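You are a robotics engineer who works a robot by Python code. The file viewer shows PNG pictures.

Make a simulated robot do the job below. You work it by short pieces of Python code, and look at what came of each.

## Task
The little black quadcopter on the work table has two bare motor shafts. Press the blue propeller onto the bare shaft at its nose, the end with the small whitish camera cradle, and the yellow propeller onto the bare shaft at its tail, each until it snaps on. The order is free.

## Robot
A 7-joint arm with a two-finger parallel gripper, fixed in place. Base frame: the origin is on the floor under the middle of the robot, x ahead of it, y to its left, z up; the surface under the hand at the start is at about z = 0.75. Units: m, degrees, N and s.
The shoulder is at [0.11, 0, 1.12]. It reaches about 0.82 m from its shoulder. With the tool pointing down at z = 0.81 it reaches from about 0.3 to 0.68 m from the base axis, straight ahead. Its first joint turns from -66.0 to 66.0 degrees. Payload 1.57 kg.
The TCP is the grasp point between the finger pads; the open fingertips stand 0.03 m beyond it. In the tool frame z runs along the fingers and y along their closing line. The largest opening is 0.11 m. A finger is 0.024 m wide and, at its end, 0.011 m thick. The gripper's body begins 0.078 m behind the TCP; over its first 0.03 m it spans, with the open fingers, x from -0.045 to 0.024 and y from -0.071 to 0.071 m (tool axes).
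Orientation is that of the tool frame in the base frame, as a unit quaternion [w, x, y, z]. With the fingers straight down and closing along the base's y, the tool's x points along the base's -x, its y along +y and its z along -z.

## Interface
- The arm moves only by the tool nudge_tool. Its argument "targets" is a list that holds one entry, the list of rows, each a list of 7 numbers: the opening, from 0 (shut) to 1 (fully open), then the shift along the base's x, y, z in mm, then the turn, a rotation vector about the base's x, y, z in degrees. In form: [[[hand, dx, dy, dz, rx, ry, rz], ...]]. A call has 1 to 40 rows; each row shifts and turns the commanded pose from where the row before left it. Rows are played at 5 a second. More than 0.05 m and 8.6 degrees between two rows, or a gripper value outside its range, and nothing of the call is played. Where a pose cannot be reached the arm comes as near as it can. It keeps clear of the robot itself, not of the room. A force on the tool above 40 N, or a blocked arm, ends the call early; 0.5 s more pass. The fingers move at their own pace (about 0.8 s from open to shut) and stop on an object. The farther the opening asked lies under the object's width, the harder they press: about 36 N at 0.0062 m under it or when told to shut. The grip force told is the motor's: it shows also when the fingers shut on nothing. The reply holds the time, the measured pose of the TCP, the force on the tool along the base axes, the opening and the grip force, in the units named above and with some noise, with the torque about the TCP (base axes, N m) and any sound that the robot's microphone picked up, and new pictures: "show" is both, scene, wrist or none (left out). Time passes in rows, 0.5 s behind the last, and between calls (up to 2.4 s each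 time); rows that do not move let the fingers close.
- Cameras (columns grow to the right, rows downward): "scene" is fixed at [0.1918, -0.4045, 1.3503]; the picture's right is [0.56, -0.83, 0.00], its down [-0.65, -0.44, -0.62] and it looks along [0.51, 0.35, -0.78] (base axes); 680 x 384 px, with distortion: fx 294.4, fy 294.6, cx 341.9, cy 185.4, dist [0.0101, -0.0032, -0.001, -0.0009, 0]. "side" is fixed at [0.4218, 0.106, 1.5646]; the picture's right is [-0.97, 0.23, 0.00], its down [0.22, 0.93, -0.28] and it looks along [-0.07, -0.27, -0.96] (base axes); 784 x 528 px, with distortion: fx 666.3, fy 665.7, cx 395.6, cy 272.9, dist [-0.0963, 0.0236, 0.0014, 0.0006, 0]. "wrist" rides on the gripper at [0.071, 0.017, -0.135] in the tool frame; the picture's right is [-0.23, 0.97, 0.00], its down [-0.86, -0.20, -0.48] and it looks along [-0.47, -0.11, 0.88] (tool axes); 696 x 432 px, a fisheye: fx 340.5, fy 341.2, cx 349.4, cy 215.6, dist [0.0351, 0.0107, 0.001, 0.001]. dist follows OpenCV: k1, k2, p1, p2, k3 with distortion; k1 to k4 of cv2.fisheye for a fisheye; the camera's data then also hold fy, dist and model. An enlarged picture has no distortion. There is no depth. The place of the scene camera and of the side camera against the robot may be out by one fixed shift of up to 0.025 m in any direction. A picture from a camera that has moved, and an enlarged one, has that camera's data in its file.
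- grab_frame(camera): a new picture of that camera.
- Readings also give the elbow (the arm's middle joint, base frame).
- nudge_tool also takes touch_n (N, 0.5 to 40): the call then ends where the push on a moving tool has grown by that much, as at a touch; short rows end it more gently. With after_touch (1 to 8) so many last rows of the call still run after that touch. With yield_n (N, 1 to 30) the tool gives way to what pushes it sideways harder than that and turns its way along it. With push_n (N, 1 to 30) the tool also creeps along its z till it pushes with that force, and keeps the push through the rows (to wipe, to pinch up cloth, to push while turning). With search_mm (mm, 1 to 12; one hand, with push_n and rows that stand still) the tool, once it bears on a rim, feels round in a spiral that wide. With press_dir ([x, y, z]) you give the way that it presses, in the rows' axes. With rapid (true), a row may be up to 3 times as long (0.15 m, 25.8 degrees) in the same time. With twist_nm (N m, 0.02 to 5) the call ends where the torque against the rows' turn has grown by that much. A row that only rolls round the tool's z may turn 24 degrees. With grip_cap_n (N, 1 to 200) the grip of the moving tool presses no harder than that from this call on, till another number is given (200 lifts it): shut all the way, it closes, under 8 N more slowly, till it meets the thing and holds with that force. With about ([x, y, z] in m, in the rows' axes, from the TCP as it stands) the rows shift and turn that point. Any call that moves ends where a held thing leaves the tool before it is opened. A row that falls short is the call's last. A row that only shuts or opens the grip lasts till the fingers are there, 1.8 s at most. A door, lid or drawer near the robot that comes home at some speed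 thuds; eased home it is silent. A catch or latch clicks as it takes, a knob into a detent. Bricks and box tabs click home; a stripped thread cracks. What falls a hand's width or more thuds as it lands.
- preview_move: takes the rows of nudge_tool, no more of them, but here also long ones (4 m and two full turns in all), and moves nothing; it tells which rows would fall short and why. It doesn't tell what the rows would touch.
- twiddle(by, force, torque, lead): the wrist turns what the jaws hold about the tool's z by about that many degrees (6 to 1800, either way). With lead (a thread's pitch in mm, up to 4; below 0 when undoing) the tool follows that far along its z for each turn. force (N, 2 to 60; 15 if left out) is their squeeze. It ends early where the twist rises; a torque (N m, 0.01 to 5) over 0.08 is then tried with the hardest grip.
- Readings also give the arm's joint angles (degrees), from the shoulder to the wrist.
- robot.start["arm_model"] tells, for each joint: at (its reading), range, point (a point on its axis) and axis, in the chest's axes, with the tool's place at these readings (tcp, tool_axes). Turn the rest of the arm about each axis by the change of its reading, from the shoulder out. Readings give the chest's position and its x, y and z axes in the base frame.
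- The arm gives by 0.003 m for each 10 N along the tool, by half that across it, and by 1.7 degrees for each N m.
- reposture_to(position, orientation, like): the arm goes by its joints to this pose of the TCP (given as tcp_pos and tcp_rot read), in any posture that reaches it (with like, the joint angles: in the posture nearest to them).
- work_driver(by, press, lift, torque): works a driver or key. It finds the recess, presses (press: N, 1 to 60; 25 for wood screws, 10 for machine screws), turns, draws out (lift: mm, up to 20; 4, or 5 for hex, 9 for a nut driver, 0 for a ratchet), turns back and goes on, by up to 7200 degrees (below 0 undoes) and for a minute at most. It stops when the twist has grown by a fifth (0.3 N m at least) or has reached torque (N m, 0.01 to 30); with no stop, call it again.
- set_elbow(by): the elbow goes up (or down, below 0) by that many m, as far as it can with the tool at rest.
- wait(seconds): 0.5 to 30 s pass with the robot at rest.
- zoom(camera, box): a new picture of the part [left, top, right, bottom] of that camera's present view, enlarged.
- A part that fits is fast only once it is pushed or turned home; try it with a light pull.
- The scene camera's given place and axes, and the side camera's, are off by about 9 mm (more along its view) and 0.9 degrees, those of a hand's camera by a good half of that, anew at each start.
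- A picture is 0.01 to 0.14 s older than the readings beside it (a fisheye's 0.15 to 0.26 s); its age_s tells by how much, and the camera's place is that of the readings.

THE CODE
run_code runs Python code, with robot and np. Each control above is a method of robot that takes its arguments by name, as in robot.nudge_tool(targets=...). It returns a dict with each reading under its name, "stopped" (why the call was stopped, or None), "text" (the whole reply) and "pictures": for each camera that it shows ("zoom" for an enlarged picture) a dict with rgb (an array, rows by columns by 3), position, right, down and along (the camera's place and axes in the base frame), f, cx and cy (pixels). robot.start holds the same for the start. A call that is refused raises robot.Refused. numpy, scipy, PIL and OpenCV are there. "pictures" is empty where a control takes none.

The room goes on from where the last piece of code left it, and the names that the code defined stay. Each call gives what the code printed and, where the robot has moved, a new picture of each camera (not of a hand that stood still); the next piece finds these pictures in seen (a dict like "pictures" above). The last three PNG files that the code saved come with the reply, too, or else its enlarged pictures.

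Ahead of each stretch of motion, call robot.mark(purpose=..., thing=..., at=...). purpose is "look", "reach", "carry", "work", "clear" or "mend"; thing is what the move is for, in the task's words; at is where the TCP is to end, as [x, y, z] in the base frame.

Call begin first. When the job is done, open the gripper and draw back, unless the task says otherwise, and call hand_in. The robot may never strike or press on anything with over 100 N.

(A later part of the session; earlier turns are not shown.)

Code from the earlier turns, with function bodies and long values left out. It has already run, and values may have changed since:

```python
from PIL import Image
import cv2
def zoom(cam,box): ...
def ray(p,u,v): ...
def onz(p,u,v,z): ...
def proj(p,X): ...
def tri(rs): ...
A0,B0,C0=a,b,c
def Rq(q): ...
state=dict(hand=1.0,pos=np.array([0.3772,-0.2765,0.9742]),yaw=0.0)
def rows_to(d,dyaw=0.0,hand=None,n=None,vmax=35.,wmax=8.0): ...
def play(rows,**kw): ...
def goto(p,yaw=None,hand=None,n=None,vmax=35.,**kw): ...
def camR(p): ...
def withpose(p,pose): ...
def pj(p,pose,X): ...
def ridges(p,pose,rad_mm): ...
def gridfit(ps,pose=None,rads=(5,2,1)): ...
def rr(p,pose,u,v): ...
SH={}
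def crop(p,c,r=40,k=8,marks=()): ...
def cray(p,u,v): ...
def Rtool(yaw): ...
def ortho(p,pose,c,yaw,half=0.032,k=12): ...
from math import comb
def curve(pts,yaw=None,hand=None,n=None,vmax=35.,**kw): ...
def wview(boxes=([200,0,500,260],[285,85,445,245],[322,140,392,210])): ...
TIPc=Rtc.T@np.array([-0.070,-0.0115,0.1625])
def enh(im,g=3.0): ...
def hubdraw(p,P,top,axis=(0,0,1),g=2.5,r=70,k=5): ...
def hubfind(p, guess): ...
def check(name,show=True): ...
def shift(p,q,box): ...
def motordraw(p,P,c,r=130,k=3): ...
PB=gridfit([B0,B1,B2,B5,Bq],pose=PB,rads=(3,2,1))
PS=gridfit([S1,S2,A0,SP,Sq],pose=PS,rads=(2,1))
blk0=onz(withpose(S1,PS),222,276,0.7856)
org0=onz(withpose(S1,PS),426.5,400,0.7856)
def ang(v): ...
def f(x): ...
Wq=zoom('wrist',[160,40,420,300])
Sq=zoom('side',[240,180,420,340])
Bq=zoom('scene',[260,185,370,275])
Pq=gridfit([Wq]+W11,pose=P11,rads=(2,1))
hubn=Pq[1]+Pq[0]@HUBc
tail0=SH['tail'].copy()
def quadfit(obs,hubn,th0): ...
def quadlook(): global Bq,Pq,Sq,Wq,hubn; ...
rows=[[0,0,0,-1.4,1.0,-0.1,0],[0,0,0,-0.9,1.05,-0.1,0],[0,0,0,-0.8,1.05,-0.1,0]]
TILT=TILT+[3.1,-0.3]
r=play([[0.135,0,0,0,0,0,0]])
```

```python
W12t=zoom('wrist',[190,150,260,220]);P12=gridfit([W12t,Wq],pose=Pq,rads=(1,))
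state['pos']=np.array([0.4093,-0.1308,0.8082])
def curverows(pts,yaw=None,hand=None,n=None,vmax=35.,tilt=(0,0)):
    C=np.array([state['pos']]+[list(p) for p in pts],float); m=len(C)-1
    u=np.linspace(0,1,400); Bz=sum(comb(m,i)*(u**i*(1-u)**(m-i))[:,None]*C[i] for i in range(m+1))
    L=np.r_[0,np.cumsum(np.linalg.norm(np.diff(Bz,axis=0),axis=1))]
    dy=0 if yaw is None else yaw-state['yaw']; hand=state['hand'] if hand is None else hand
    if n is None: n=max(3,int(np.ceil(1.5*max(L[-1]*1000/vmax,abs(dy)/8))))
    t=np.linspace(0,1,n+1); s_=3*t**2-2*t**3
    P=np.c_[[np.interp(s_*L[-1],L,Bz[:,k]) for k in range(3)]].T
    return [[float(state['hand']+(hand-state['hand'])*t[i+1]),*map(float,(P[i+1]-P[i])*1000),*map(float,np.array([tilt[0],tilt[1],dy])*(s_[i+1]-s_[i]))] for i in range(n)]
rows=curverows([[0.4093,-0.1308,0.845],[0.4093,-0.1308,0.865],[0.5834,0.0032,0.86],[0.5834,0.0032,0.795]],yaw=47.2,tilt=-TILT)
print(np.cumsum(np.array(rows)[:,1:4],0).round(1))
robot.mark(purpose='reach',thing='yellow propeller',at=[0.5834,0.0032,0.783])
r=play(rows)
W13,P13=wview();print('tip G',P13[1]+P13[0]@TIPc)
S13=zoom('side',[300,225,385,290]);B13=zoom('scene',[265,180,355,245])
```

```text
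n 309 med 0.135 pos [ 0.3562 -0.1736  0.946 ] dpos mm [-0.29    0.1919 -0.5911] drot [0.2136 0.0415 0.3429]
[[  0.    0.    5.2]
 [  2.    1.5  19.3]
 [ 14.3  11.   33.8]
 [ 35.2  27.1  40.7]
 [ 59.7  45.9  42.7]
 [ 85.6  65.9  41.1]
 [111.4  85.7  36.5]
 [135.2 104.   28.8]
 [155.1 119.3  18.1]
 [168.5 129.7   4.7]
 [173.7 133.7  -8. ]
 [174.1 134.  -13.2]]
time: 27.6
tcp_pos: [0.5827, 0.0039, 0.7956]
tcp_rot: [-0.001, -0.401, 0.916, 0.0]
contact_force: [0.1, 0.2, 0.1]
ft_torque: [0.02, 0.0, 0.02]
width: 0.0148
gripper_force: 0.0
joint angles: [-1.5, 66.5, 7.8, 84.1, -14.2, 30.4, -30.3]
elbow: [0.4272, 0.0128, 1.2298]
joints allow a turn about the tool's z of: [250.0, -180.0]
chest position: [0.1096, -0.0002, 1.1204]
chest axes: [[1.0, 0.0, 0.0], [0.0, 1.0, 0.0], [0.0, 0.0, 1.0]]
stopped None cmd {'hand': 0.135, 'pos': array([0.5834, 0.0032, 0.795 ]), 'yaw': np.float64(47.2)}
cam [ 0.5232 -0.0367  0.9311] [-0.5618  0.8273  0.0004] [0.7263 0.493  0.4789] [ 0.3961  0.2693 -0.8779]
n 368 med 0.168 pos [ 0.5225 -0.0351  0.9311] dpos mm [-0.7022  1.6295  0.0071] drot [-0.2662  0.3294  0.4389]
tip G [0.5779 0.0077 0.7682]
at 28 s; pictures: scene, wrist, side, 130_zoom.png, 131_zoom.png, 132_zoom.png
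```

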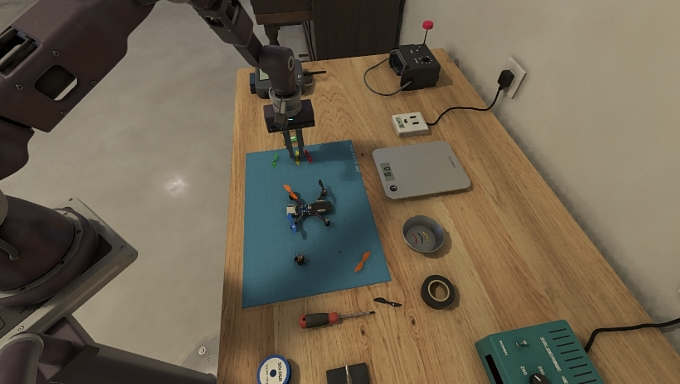

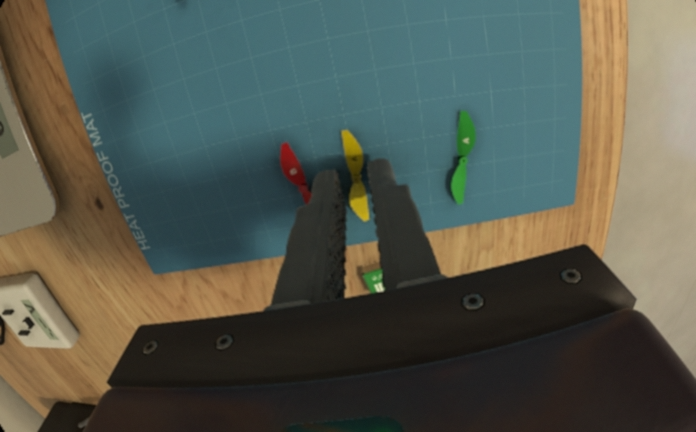

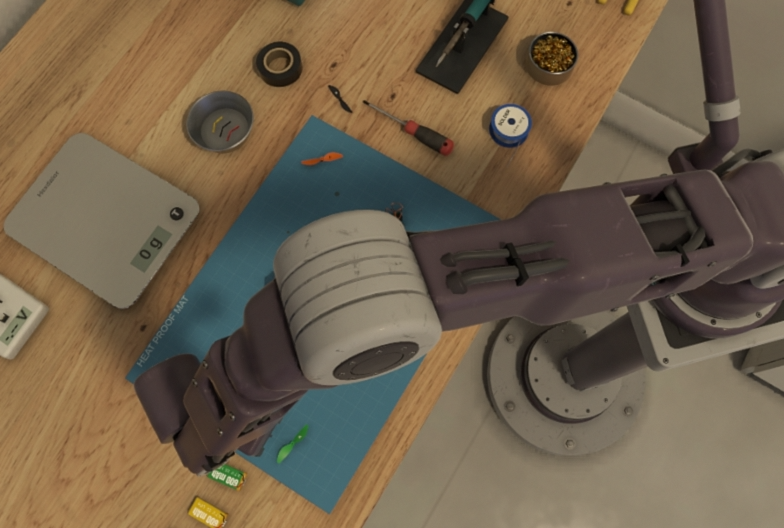

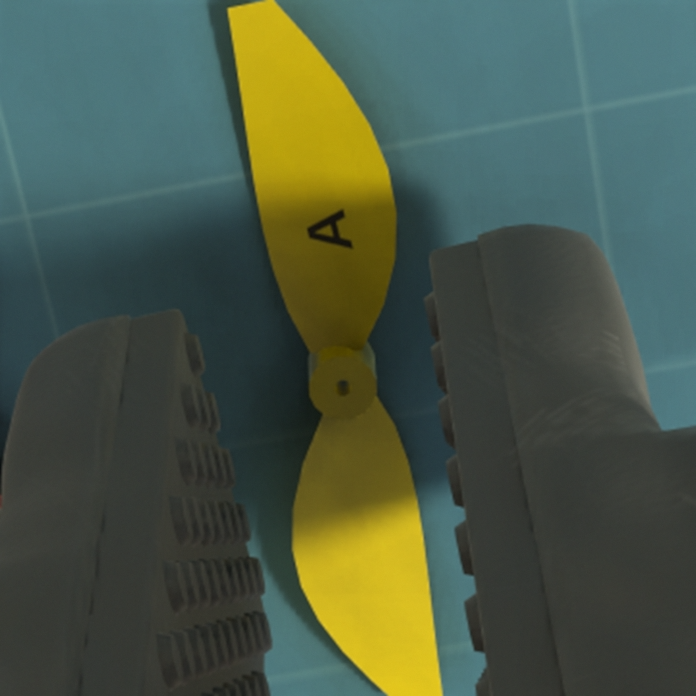

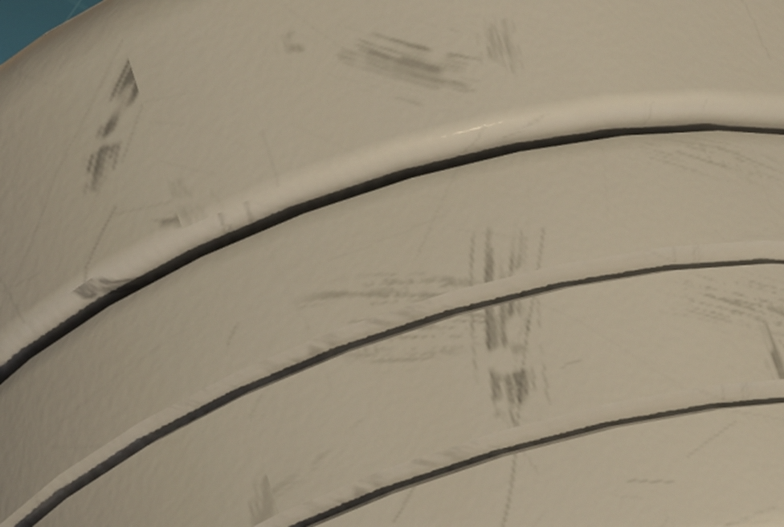

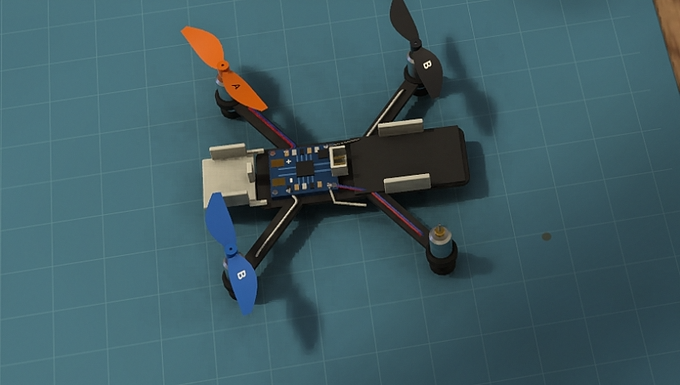

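```python
print(onz(withpose(W13[2],P13),342.5,386.5,0.7594))
r=goto(state['pos']+[0,0,-0.0131],n=5,touch_n=3)
W14,P14=wview();print('tip G',P14[1]+P14[0]@TIPc)
Image.fromarray(W14[2]['rgb']).save('c.png')
```

```text
[0.5778 0.0077 0.7594]
time: 28.9
tcp_pos: [0.5838, 0.004, 0.7825]
tcp_rot: [-0.001, -0.401, 0.916, 0.0]
contact_force: [0.1, -1.0, 0.0]
ft_torque: [0.03, -0.02, -0.04]
width: 0.0148
gripper_force: 0.1
joint angles: [-1.7, 68.3, 7.5, 83.3, -14.5, 29.3, -30.2]
elbow: [0.4329, 0.0135, 1.2211]
joints allow a turn about the tool's z of: [250.0, -180.0]
chest position: [0.1096, -0.0002, 1.1204]
chest axes: [[1.0, 0.0, 0.0], [0.0, 1.0, 0.0], [0.0, 0.0, 1.0]]
stopped None cmd {'hand': 0.135, 'pos': array([0.5834, 0.0032, 0.7819]), 'yaw': np.float64(47.2)}
cam [ 0.5233 -0.0372  0.9182] [-0.5631  0.8264 -0.0005] [0.7246 0.494  0.4806] [ 0.3974  0.2703 -0.877 ]
n 329 med 0.165 pos [ 0.522  -0.0354  0.9179] dpos mm [-1.3006  1.7503 -0.3023] drot [-0.0317  0.1891  0.3615]
tip G [0.5781 0.008  0.7554]
at 29 s; pictures: scene, wrist, side, c.png
```

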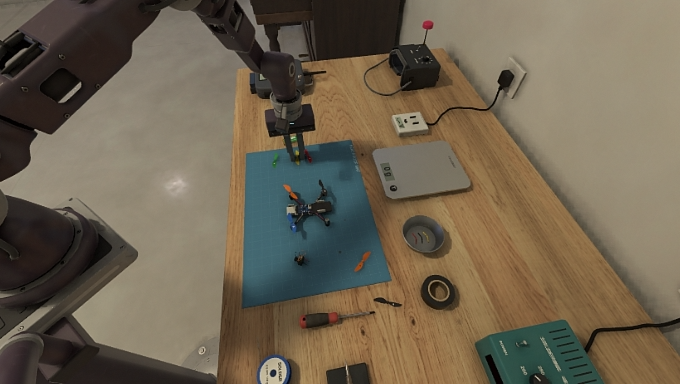

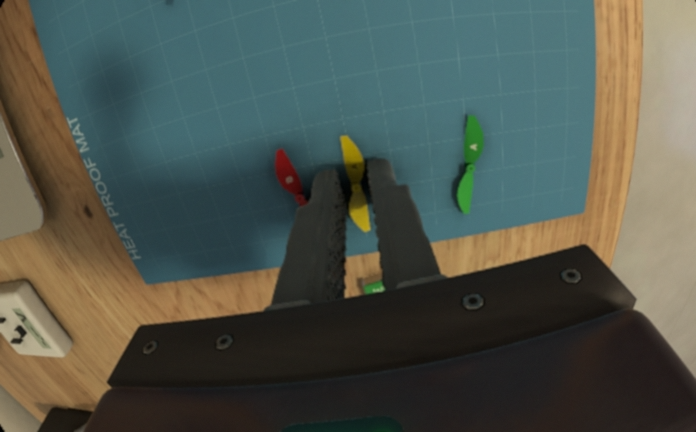

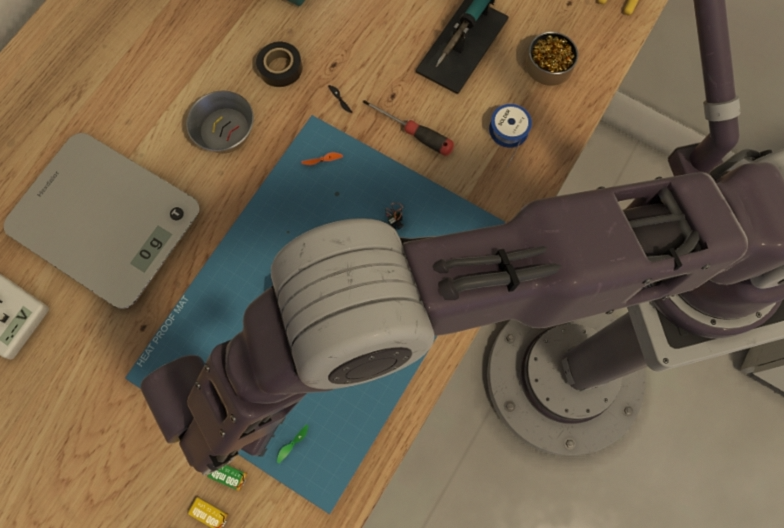

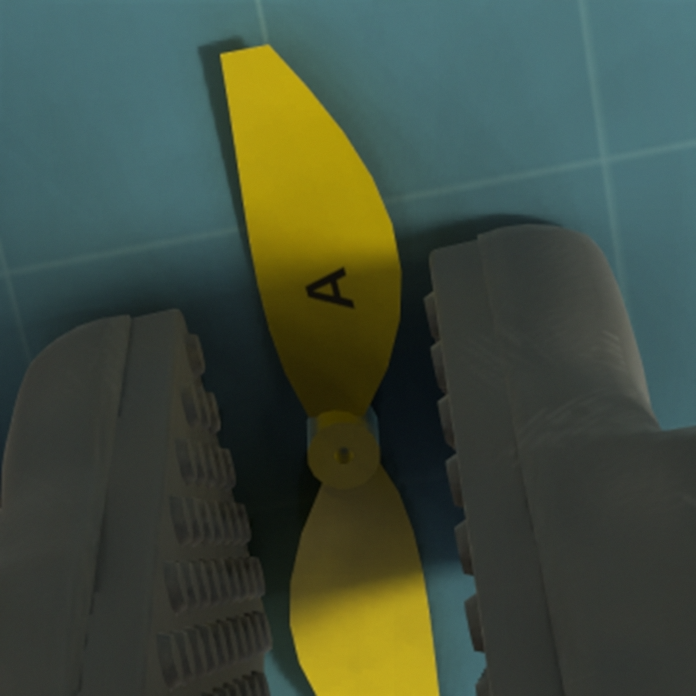

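```python
r=play([[0,0,0,0,0,0,0]],grip_cap_n=7)
r=play([[0,0,0,0,0,0,0]],grip_cap_n=30)
W15,P15=wview();print('tip G',P15[1]+P15[0]@TIPc)
Image.fromarray(np.hstack([enh(W14[2]['rgb'],1.5),enh(W15[2]['rgb'],1.5)])).save('c.png')
Image.fromarray(np.hstack([enh(W14[1]['rgb'],1.5),enh(W15[1]['rgb'],1.5)])).save('d.png')
Image.fromarray(W12t['rgb']).save('e.png')
```

```text
time: 29.9
tcp_pos: [0.5838, 0.0039, 0.7824]
tcp_rot: [-0.001, -0.401, 0.916, 0.0]
contact_force: [0.4, 0.2, -0.8]
mean force: [-0.01, -0.09, 0.07]
ft_torque: [0.01, 0.03, 0.01]
width: 0.0073
gripper_force: 24.4
joint angles: [-1.7, 68.3, 7.5, 83.3, -14.5, 29.3, -30.2]
elbow: [0.4329, 0.0135, 1.2211]
joints allow a turn about the tool's z of: [250.0, -180.0]
chest position: [0.1096, -0.0002, 1.1204]
chest axes: [[1.0, 0.0, 0.0], [0.0, 1.0, 0.0], [0.0, 0.0, 1.0]]
stopped None cmd {'hand': 0, 'pos': array([0.5834, 0.0032, 0.7819]), 'yaw': np.float64(47.2)}
cam [ 0.5233 -0.0373  0.9181] [-0.563   0.8264 -0.0008] [0.7245 0.4941 0.4807] [ 0.3977  0.2702 -0.8769]
time: 30.2
tcp_pos: [0.5838, 0.0039, 0.7824]
tcp_rot: [-0.001, -0.401, 0.916, 0.0]
contact_force: [0.1, 0.4, 0.2]
mean force: [-0.27, 0.09, 0.3]
ft_torque: [-0.01, 0.01, -0.01]
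width: 0.0072
gripper_force: 31.3
joint angles: [-1.7, 68.3, 7.5, 83.3, -14.5, 29.3, -30.2]
elbow: [0.4329, 0.0135, 1.2211]
joints allow a turn about the tool's z of: [250.0, -180.0]
chest position: [0.1096, -0.0002, 1.1204]
chest axes: [[1.0, 0.0, 0.0], [0.0, 1.0, 0.0], [0.0, 0.0, 1.0]]
stopped None cmd {'hand': 0, 'pos': array([0.5834, 0.0032, 0.7819]), 'yaw': np.float64(47.2)}
cam [ 0.5233 -0.0373  0.9181] [-0.563   0.8264 -0.0007] [0.7245 0.494  0.4807] [ 0.3976  0.2702 -0.8769]
n 347 med 0.164 pos [ 0.522  -0.0355  0.9167] dpos mm [-1.3379  1.791  -1.3828] drot [-0.0296  0.1573  0.3633]
tip G [0.5782 0.008  0.7543]
at 30 s; pictures: scene, wrist, side, c.png, d.png, e.png
```

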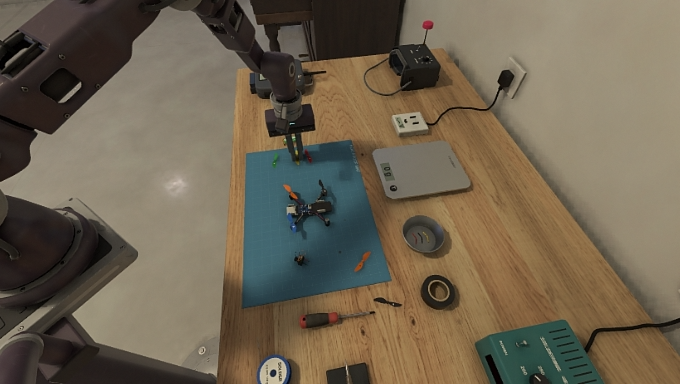

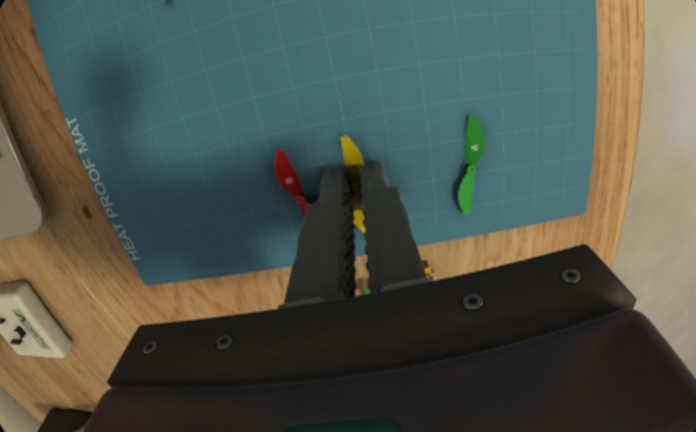

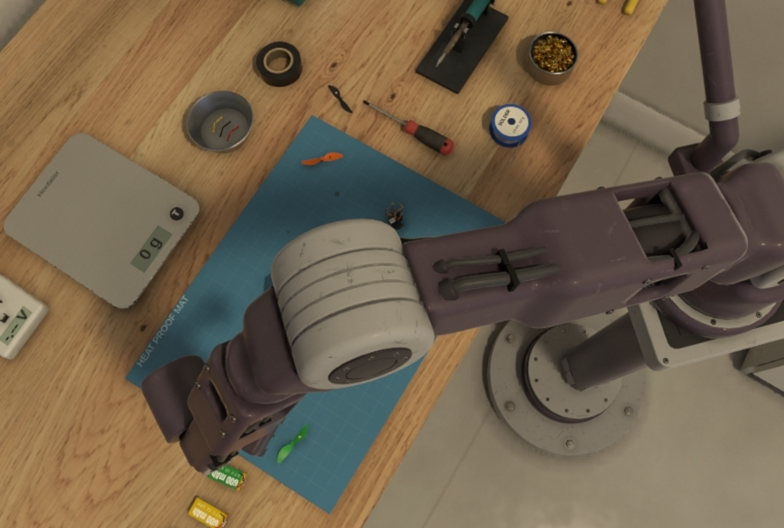

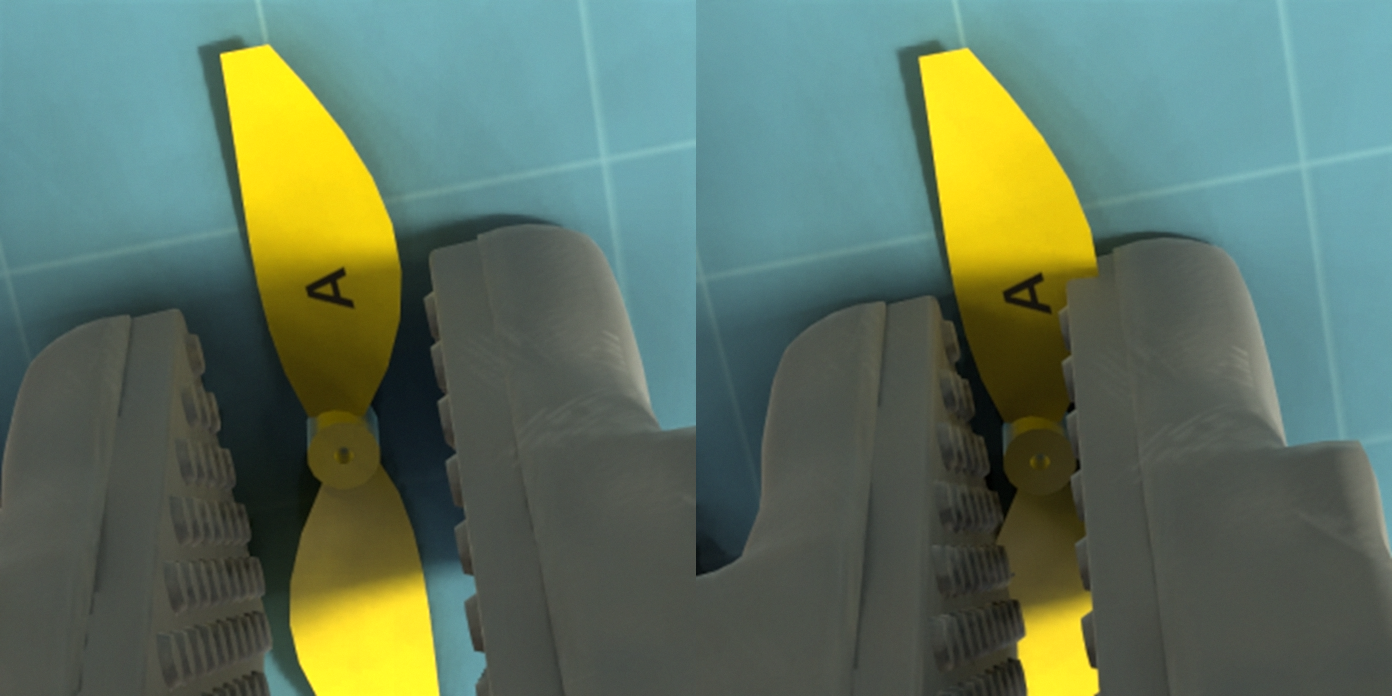

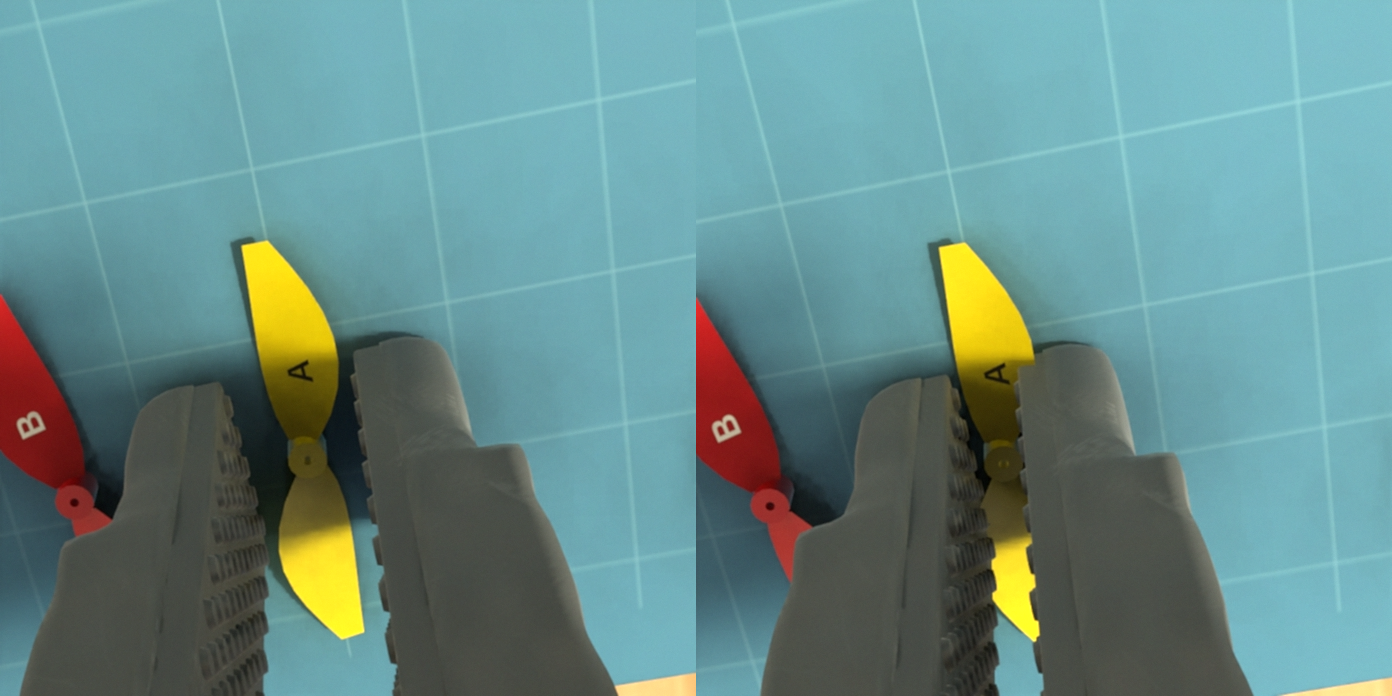

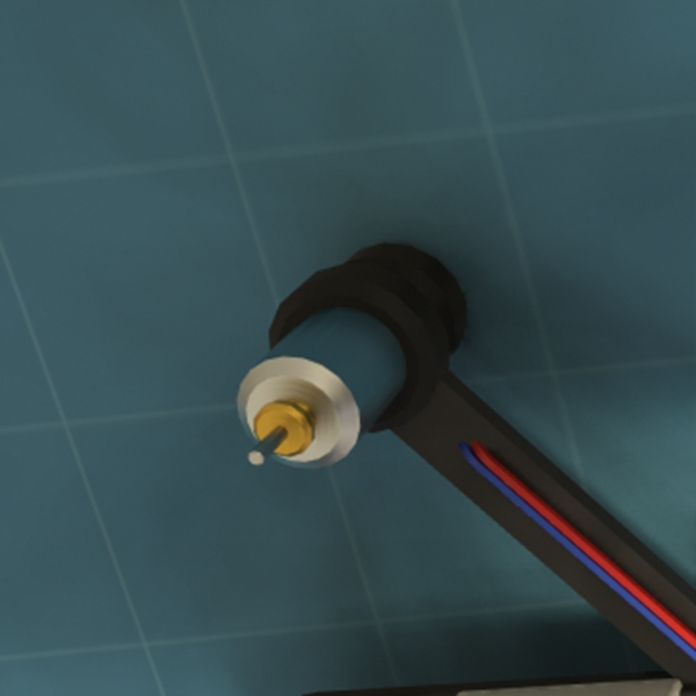

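```python
P12b=Pq
t1=onz(withpose(W12t,P12),255.5,457.5,0.7847);t2=onz(withpose(W12t,P12b),255.5,457.5,0.7847)
sh=shift(B0,B13,(418,208,460,270)) if False else None
m=cv2.matchTemplate(B13['rgb'][200:290,405:480].astype(np.float32),B0['rgb'][210:250,420:452].astype(np.float32),cv2.TM_CCOEFF_NORMED)
mm=cv2.resize(m,None,fx=8,fy=8,interpolation=cv2.INTER_CUBIC);loc=(np.array(cv2.minMaxLoc(mm)[3])+0.5)/8-0.5+[405-420,200-210]
uv=pj(B0,PB,tail0)[0]+loc;t3=onz(withpose(B13,PB),*uv,0.7847)
print(t1,t2,t3)
SH['tail']=(t1+t2+t3)/3
h15=onz(withpose(W15[2],P15),343.5,461,0.7594);print(h15)
HUBc=P15[0].T@(h15-P15[1]);dist_h=np.linalg.norm(HUBc)
TPL=W15[2]['rgb'][461-22:461+23,343-22:343+23].astype(np.float32);TPLc=np.array([22.5,22.0])
tgt=SH['tail']+[0.0033,-0.002,0];tgt[2]=0.8148
assert np.linalg.norm(t1-t3)<0.001
robot.mark(purpose='carry',thing='yellow propeller',at=[float(v) for v in tgt])
r=play(curverows([[0.5834,0.0032,0.87],[tgt[0],tgt[1],0.865],[tgt[0],tgt[1],0.84],tgt]))
W16,P16,e=check('tail')
```

```text
[ 0.4586 -0.1865  0.7847] [ 0.4585 -0.1864  0.7847] [ 0.4586 -0.1864  0.7847]
[0.5779 0.0076 0.7594]
time: 33.0
tcp_pos: [0.4615, -0.1879, 0.8158]
tcp_rot: [-0.001, -0.401, 0.916, 0.0]
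contact_force: [-0.6, -0.2, 0.7]
ft_torque: [0.01, 0.01, -0.02]
width: 0.0072
gripper_force: 31.1
joint angles: [25.8, 56.9, 5.8, 108.8, -18.8, 15.2, -51.8]
elbow: [0.3785, -0.128, 1.2804]
joints allow a turn about the tool's z of: [300.0, -170.0]
chest position: [0.1096, -0.0002, 1.1204]
chest axes: [[1.0, 0.0, 0.0], [0.0, 1.0, 0.0], [0.0, 0.0, 1.0]]
stopped None cmd {'hand': 0.0, 'pos': array([ 0.4619, -0.1884,  0.8148]), 'yaw': np.float64(47.2)}
cam [ 0.4002 -0.2299  0.9502] [-0.5611  0.8277  0.0005] [0.7273 0.4928 0.4779] [ 0.3953  0.2686 -0.8785]
n 454 med 0.155 pos [ 0.4022 -0.2297  0.9516] dpos mm [2.0233 0.2097 1.3768] drot [ 0.2737 -0.1161  0.4854]
hub px [343.5 461. ] 0.78 hub [ 0.4583 -0.1859  0.7945] to go mm [ 0.2258 -0.5868 -4.8323]
at 33 s; pictures: scene, wrist, side, c.png
```

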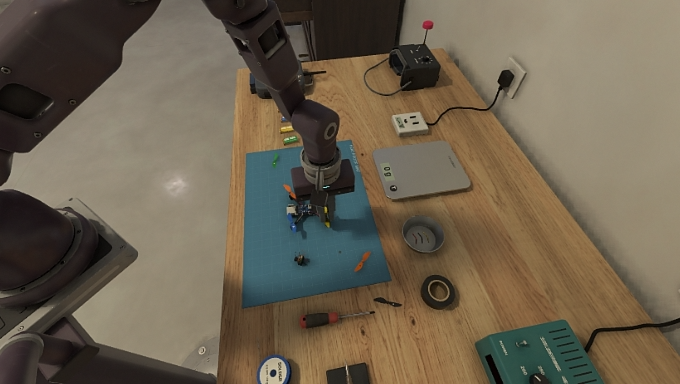

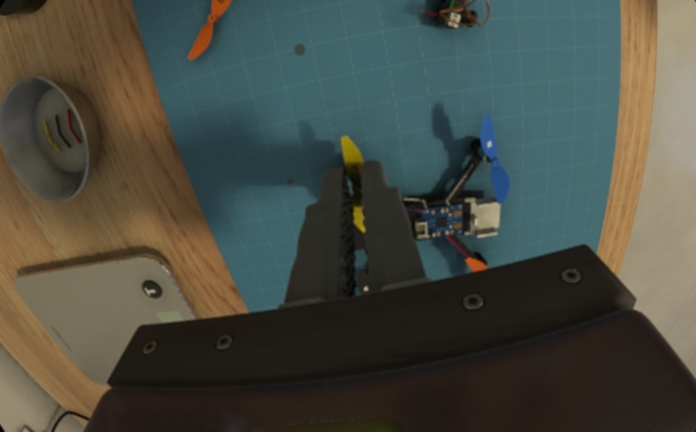

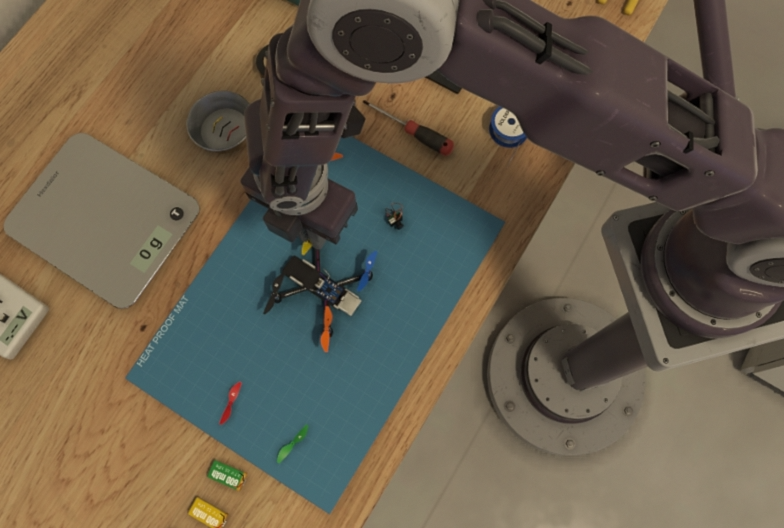

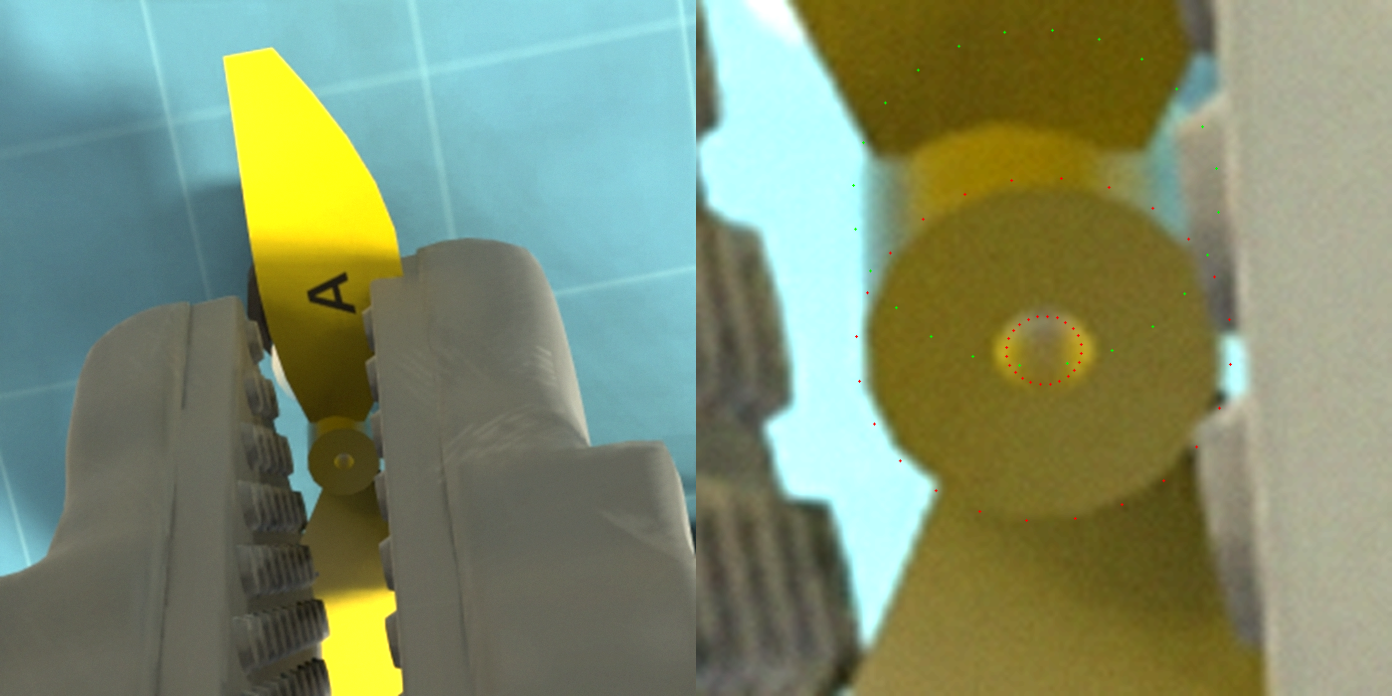

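```python
robot.mark(purpose='work',thing='yellow propeller',at=[0.4621,-0.1889,0.8065])
r=play([[0,0.1,-0.25,-1.2,0,0,0],[0,0.05,-0.2,-1.4,0,0,0],[0,0,0,-0.8,0,0,0],[0,0,0,0,0,0,0]])
W17,P17,e=check('tail')
```

```text
time: 33.8
tcp_pos: [0.4615, -0.1887, 0.8112]
tcp_rot: [-0.001, -0.401, 0.916, 0.0]
contact_force: [0.0, -0.5, -0.3]
ft_torque: [-0.01, -0.03, 0.02]
width: 0.0072
gripper_force: 30.6
joint angles: [25.6, 57.5, 5.5, 108.8, -18.9, 14.6, -51.7]
elbow: [0.3799, -0.1272, 1.2767]
joints allow a turn about the tool's z of: [300.0, -170.0]
chest position: [0.1096, -0.0002, 1.1204]
chest axes: [[1.0, 0.0, 0.0], [0.0, 1.0, 0.0], [0.0, 0.0, 1.0]]
stopped None cmd {'hand': 0, 'pos': array([ 0.462 , -0.1889,  0.8114]), 'yaw': np.float64(47.2)}
cam [ 0.4007 -0.2303  0.9479] [-0.5616  0.8274 -0.0009] [0.7262 0.4934 0.4788] [ 0.3966  0.2682 -0.8779]
n 441 med 0.157 pos [ 0.4022 -0.2296  0.9457] dpos mm [ 1.5105  0.7132 -2.1876] drot [ 0.1811 -0.0468  0.4716]
hub px [343.5 461. ] 0.78 hub [ 0.4584 -0.1861  0.7886] to go mm [ 0.179  -0.3579  1.1032]
at 34 s; pictures: scene, wrist, side, c.png
```

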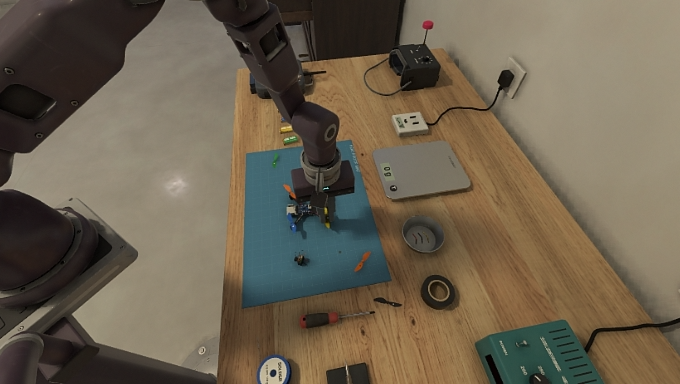

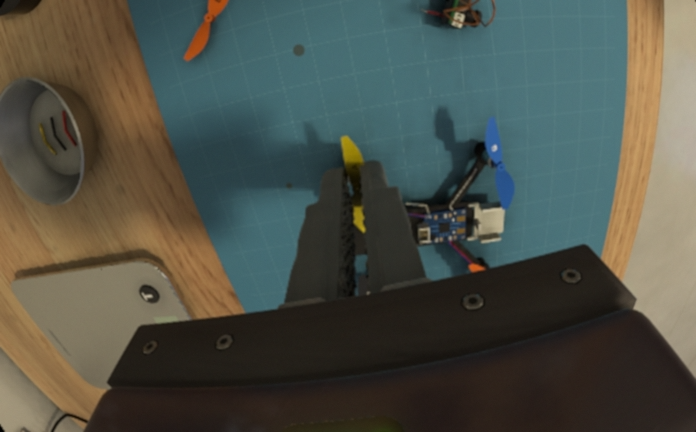

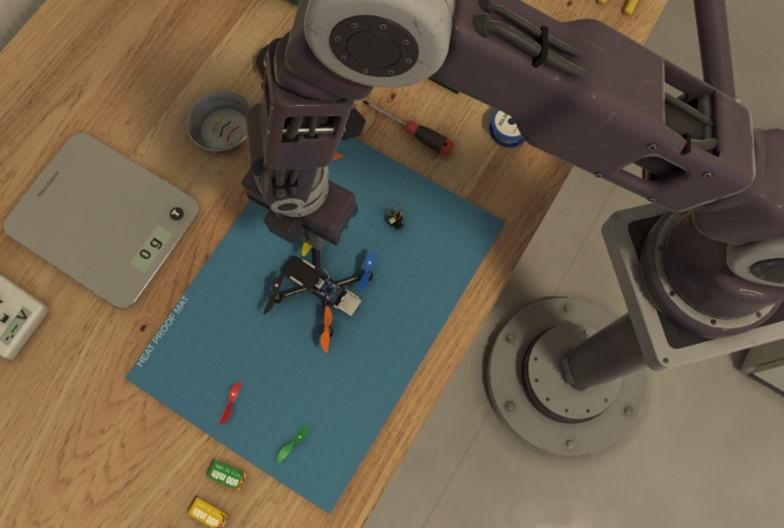

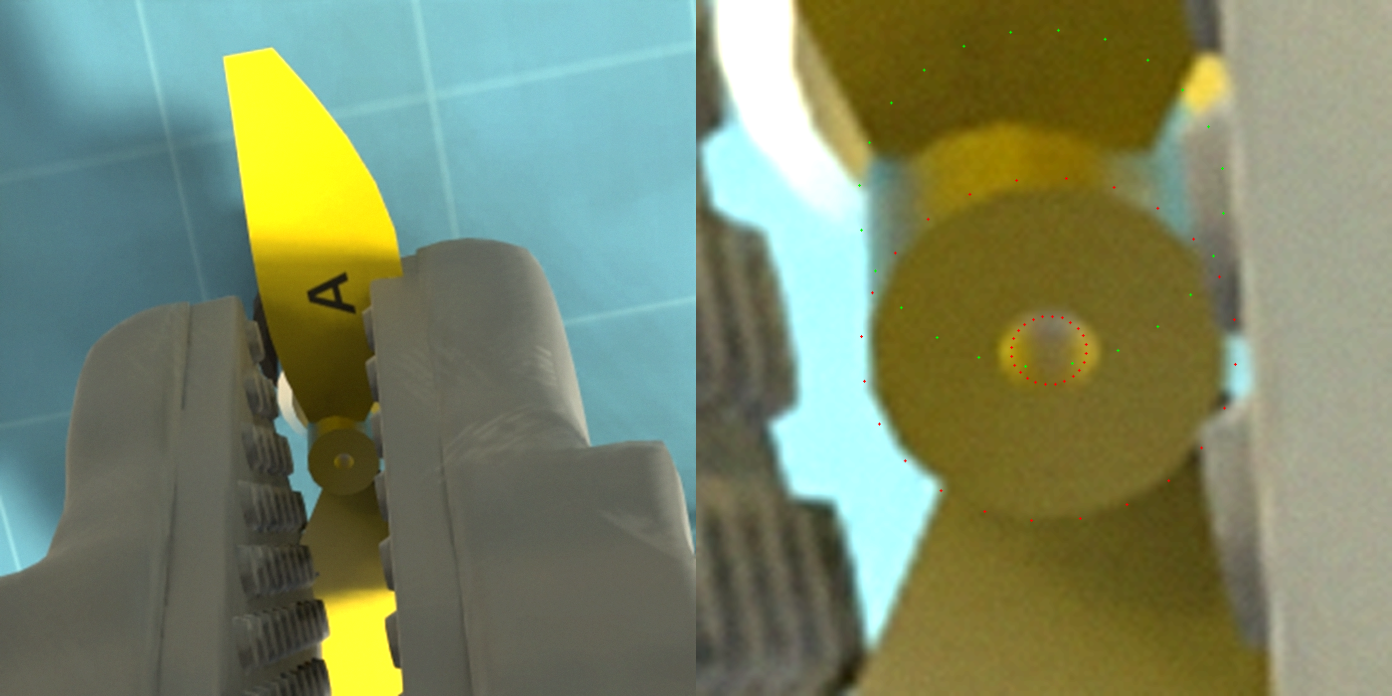

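```python
r=play([[0,0.1,-0.2,-0.4,0,0,0]]+[[0,0,0,-0.6,0,0,0]]*12,touch_n=10)
W18,P18,e=check('tail')
```

```text
time: 37.2
tcp_pos: [0.4628, -0.1888, 0.8096]
tcp_rot: [-0.001, -0.401, 0.916, 0.0]
contact_force: [0.4, -1.1, 1.7]
ft_torque: [0.0, 0.01, 0.0]
width: 0.0072
gripper_force: 30.9
joint angles: [25.6, 58.0, 5.5, 108.3, -19.0, 14.6, -51.6]
elbow: [0.3815, -0.1298, 1.2772]
joints allow a turn about the tool's z of: [300.0, -170.0]
chest position: [0.1096, -0.0002, 1.1204]
chest axes: [[1.0, 0.0, 0.0], [0.0, 1.0, 0.0], [0.0, 0.0, 1.0]]
heard: snap
stopped in row 13: the force on the tool changed by as much as was asked; the commanded pose now lies on the row's line, as far along as the tool got
stopped stopped in row 13: the force on the tool changed by as much as was asked; the commanded pose now lies on the row's line, as far along as the tool got cmd {'hand': 0, 'pos': array([ 0.4621, -0.1891,  0.8038]), 'yaw': np.float64(47.2)}
cam [ 0.4029 -0.2292  0.9431] [-0.5615  0.8275  0.0004] [0.7272 0.4931 0.4776] [ 0.395   0.2684 -0.8785]
n 422 med 0.161 pos [ 0.4035 -0.2299  0.9428] dpos mm [ 0.6315 -0.6978 -0.2922] drot [ 0.1705 -0.126   0.4877]
hub px [381.5 408. ] 0.48 hub [ 0.4556 -0.1861  0.7843] to go mm [ 3.0125 -0.3017  5.3618]
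at 37 s; pictures: scene, wrist, side, c.png
```

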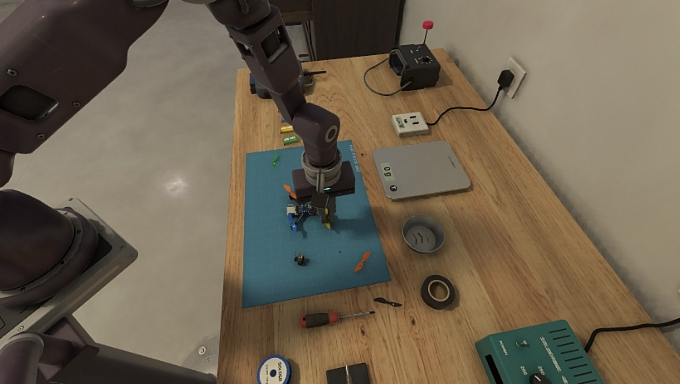

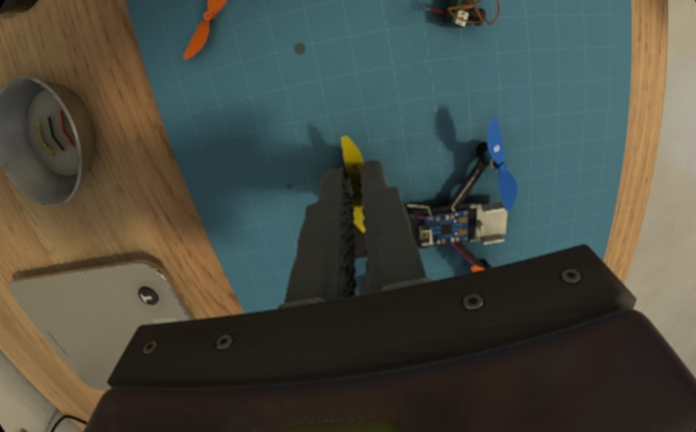

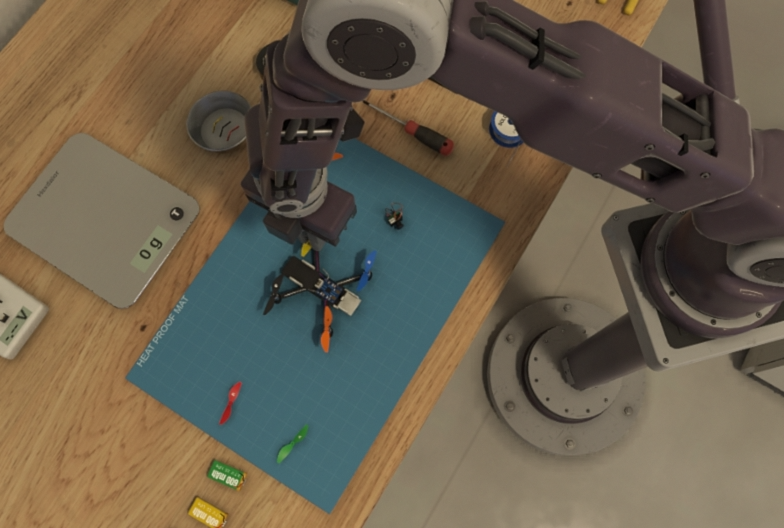

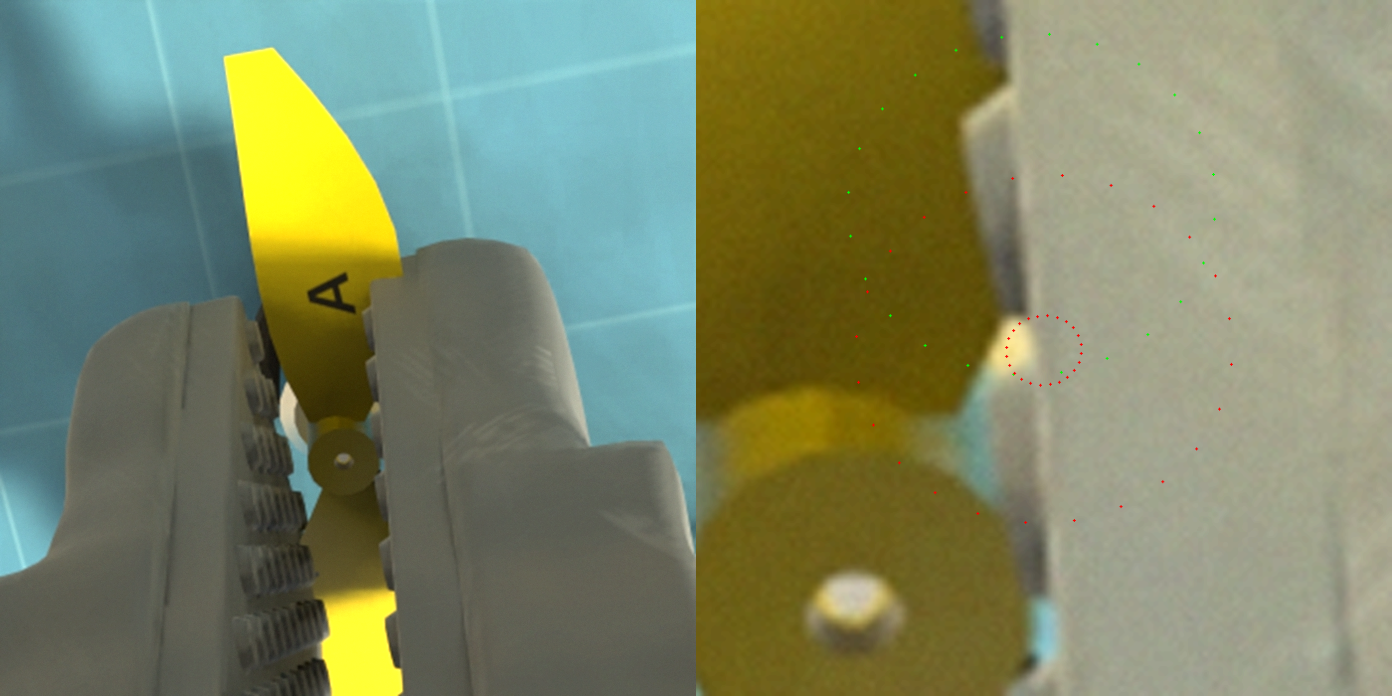

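```python
print('hub',P18[1]+P18[0]@HUBc)
state['pos']=np.array([0.4621,-0.1891,0.808])
robot.mark(purpose='clear',thing='yellow propeller',at=[0.44,-0.225,0.92])
r=play([[0.15,0,0,0,0,0,0]])
Wr=zoom('wrist',[322,140,392,210]);Image.fromarray(enh(Wr['rgb'],1.5)).save('c.png')
assert r['width']>0.013
rows=curverows([[0.4621,-0.1891,0.86],[0.4621,-0.1891,0.89],[0.44,-0.225,0.92]],n=8)
for row,hh in zip(rows,[0.15,0.15,0.15,0.3,0.5,0.7,0.9,1.0]): row[0]=hh
r=play(rows)
Sf=zoom('side',[250,215,395,365]);Wf=zoom('wrist',[285,100,455,270]);Bf=zoom('scene',[265,180,355,245])
Image.fromarray(np.vstack([Sf['rgb'][:,52:732],Bf['rgb']])).save('d.png');Image.fromarray(Wf['rgb']).save('e.png')
```

```text
hub [ 0.4596 -0.1864  0.7857]
time: 37.7
tcp_pos: [0.4628, -0.1888, 0.8096]
tcp_rot: [-0.001, -0.401, 0.916, 0.0]
contact_force: [0.6, 0.6, -0.6]
mean force: [-0.47, -0.1, 0.11]
ft_torque: [0.01, 0.01, -0.02]
width: 0.016
gripper_force: 0.1
joint angles: [25.6, 58.0, 5.5, 108.3, -19.0, 14.6, -51.6]
elbow: [0.3815, -0.1298, 1.2772]
joints allow a turn about the tool's z of: [300.0, -170.0]
chest position: [0.1096, -0.0002, 1.1204]
chest axes: [[1.0, 0.0, 0.0], [0.0, 1.0, 0.0], [0.0, 0.0, 1.0]]
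stopped None cmd {'hand': 0.15, 'pos': array([ 0.4621, -0.1891,  0.808 ]), 'yaw': np.float64(47.2)}
cam [ 0.4029 -0.2292  0.9431] [-0.5614  0.8276  0.0005] [0.7272 0.493  0.4776] [ 0.395   0.2685 -0.8785]
time: 39.7
tcp_pos: [0.4406, -0.2246, 0.9206]
tcp_rot: [0.003, -0.402, 0.916, -0.001]
contact_force: [-0.9, 0.0, 1.0]
ft_torque: [-0.01, -0.03, -0.02]
width: 0.1094
gripper_force: 0.0
joint angles: [37.4, 41.5, 13.5, 109.9, -17.5, 30.3, -59.4]
elbow: [0.3087, -0.1421, 1.3551]
joints allow a turn about the tool's z of: [300.0, -140.0]
chest position: [0.1096, -0.0002, 1.1204]
chest axes: [[1.0, 0.0, 0.0], [0.0, 1.0, 0.0], [0.0, 0.0, 1.0]]
stopped None cmd {'hand': 1.0, 'pos': array([ 0.44 , -0.225,  0.92 ]), 'yaw': np.float64(47.2)}
cam [ 0.379  -0.2662  1.0547] [-0.5635  0.8261 -0.002 ] [0.7226 0.4941 0.4834] [ 0.4003  0.2709 -0.8754]
at 40 s; pictures: scene, wrist, side, c.png, d.png, e.png
```

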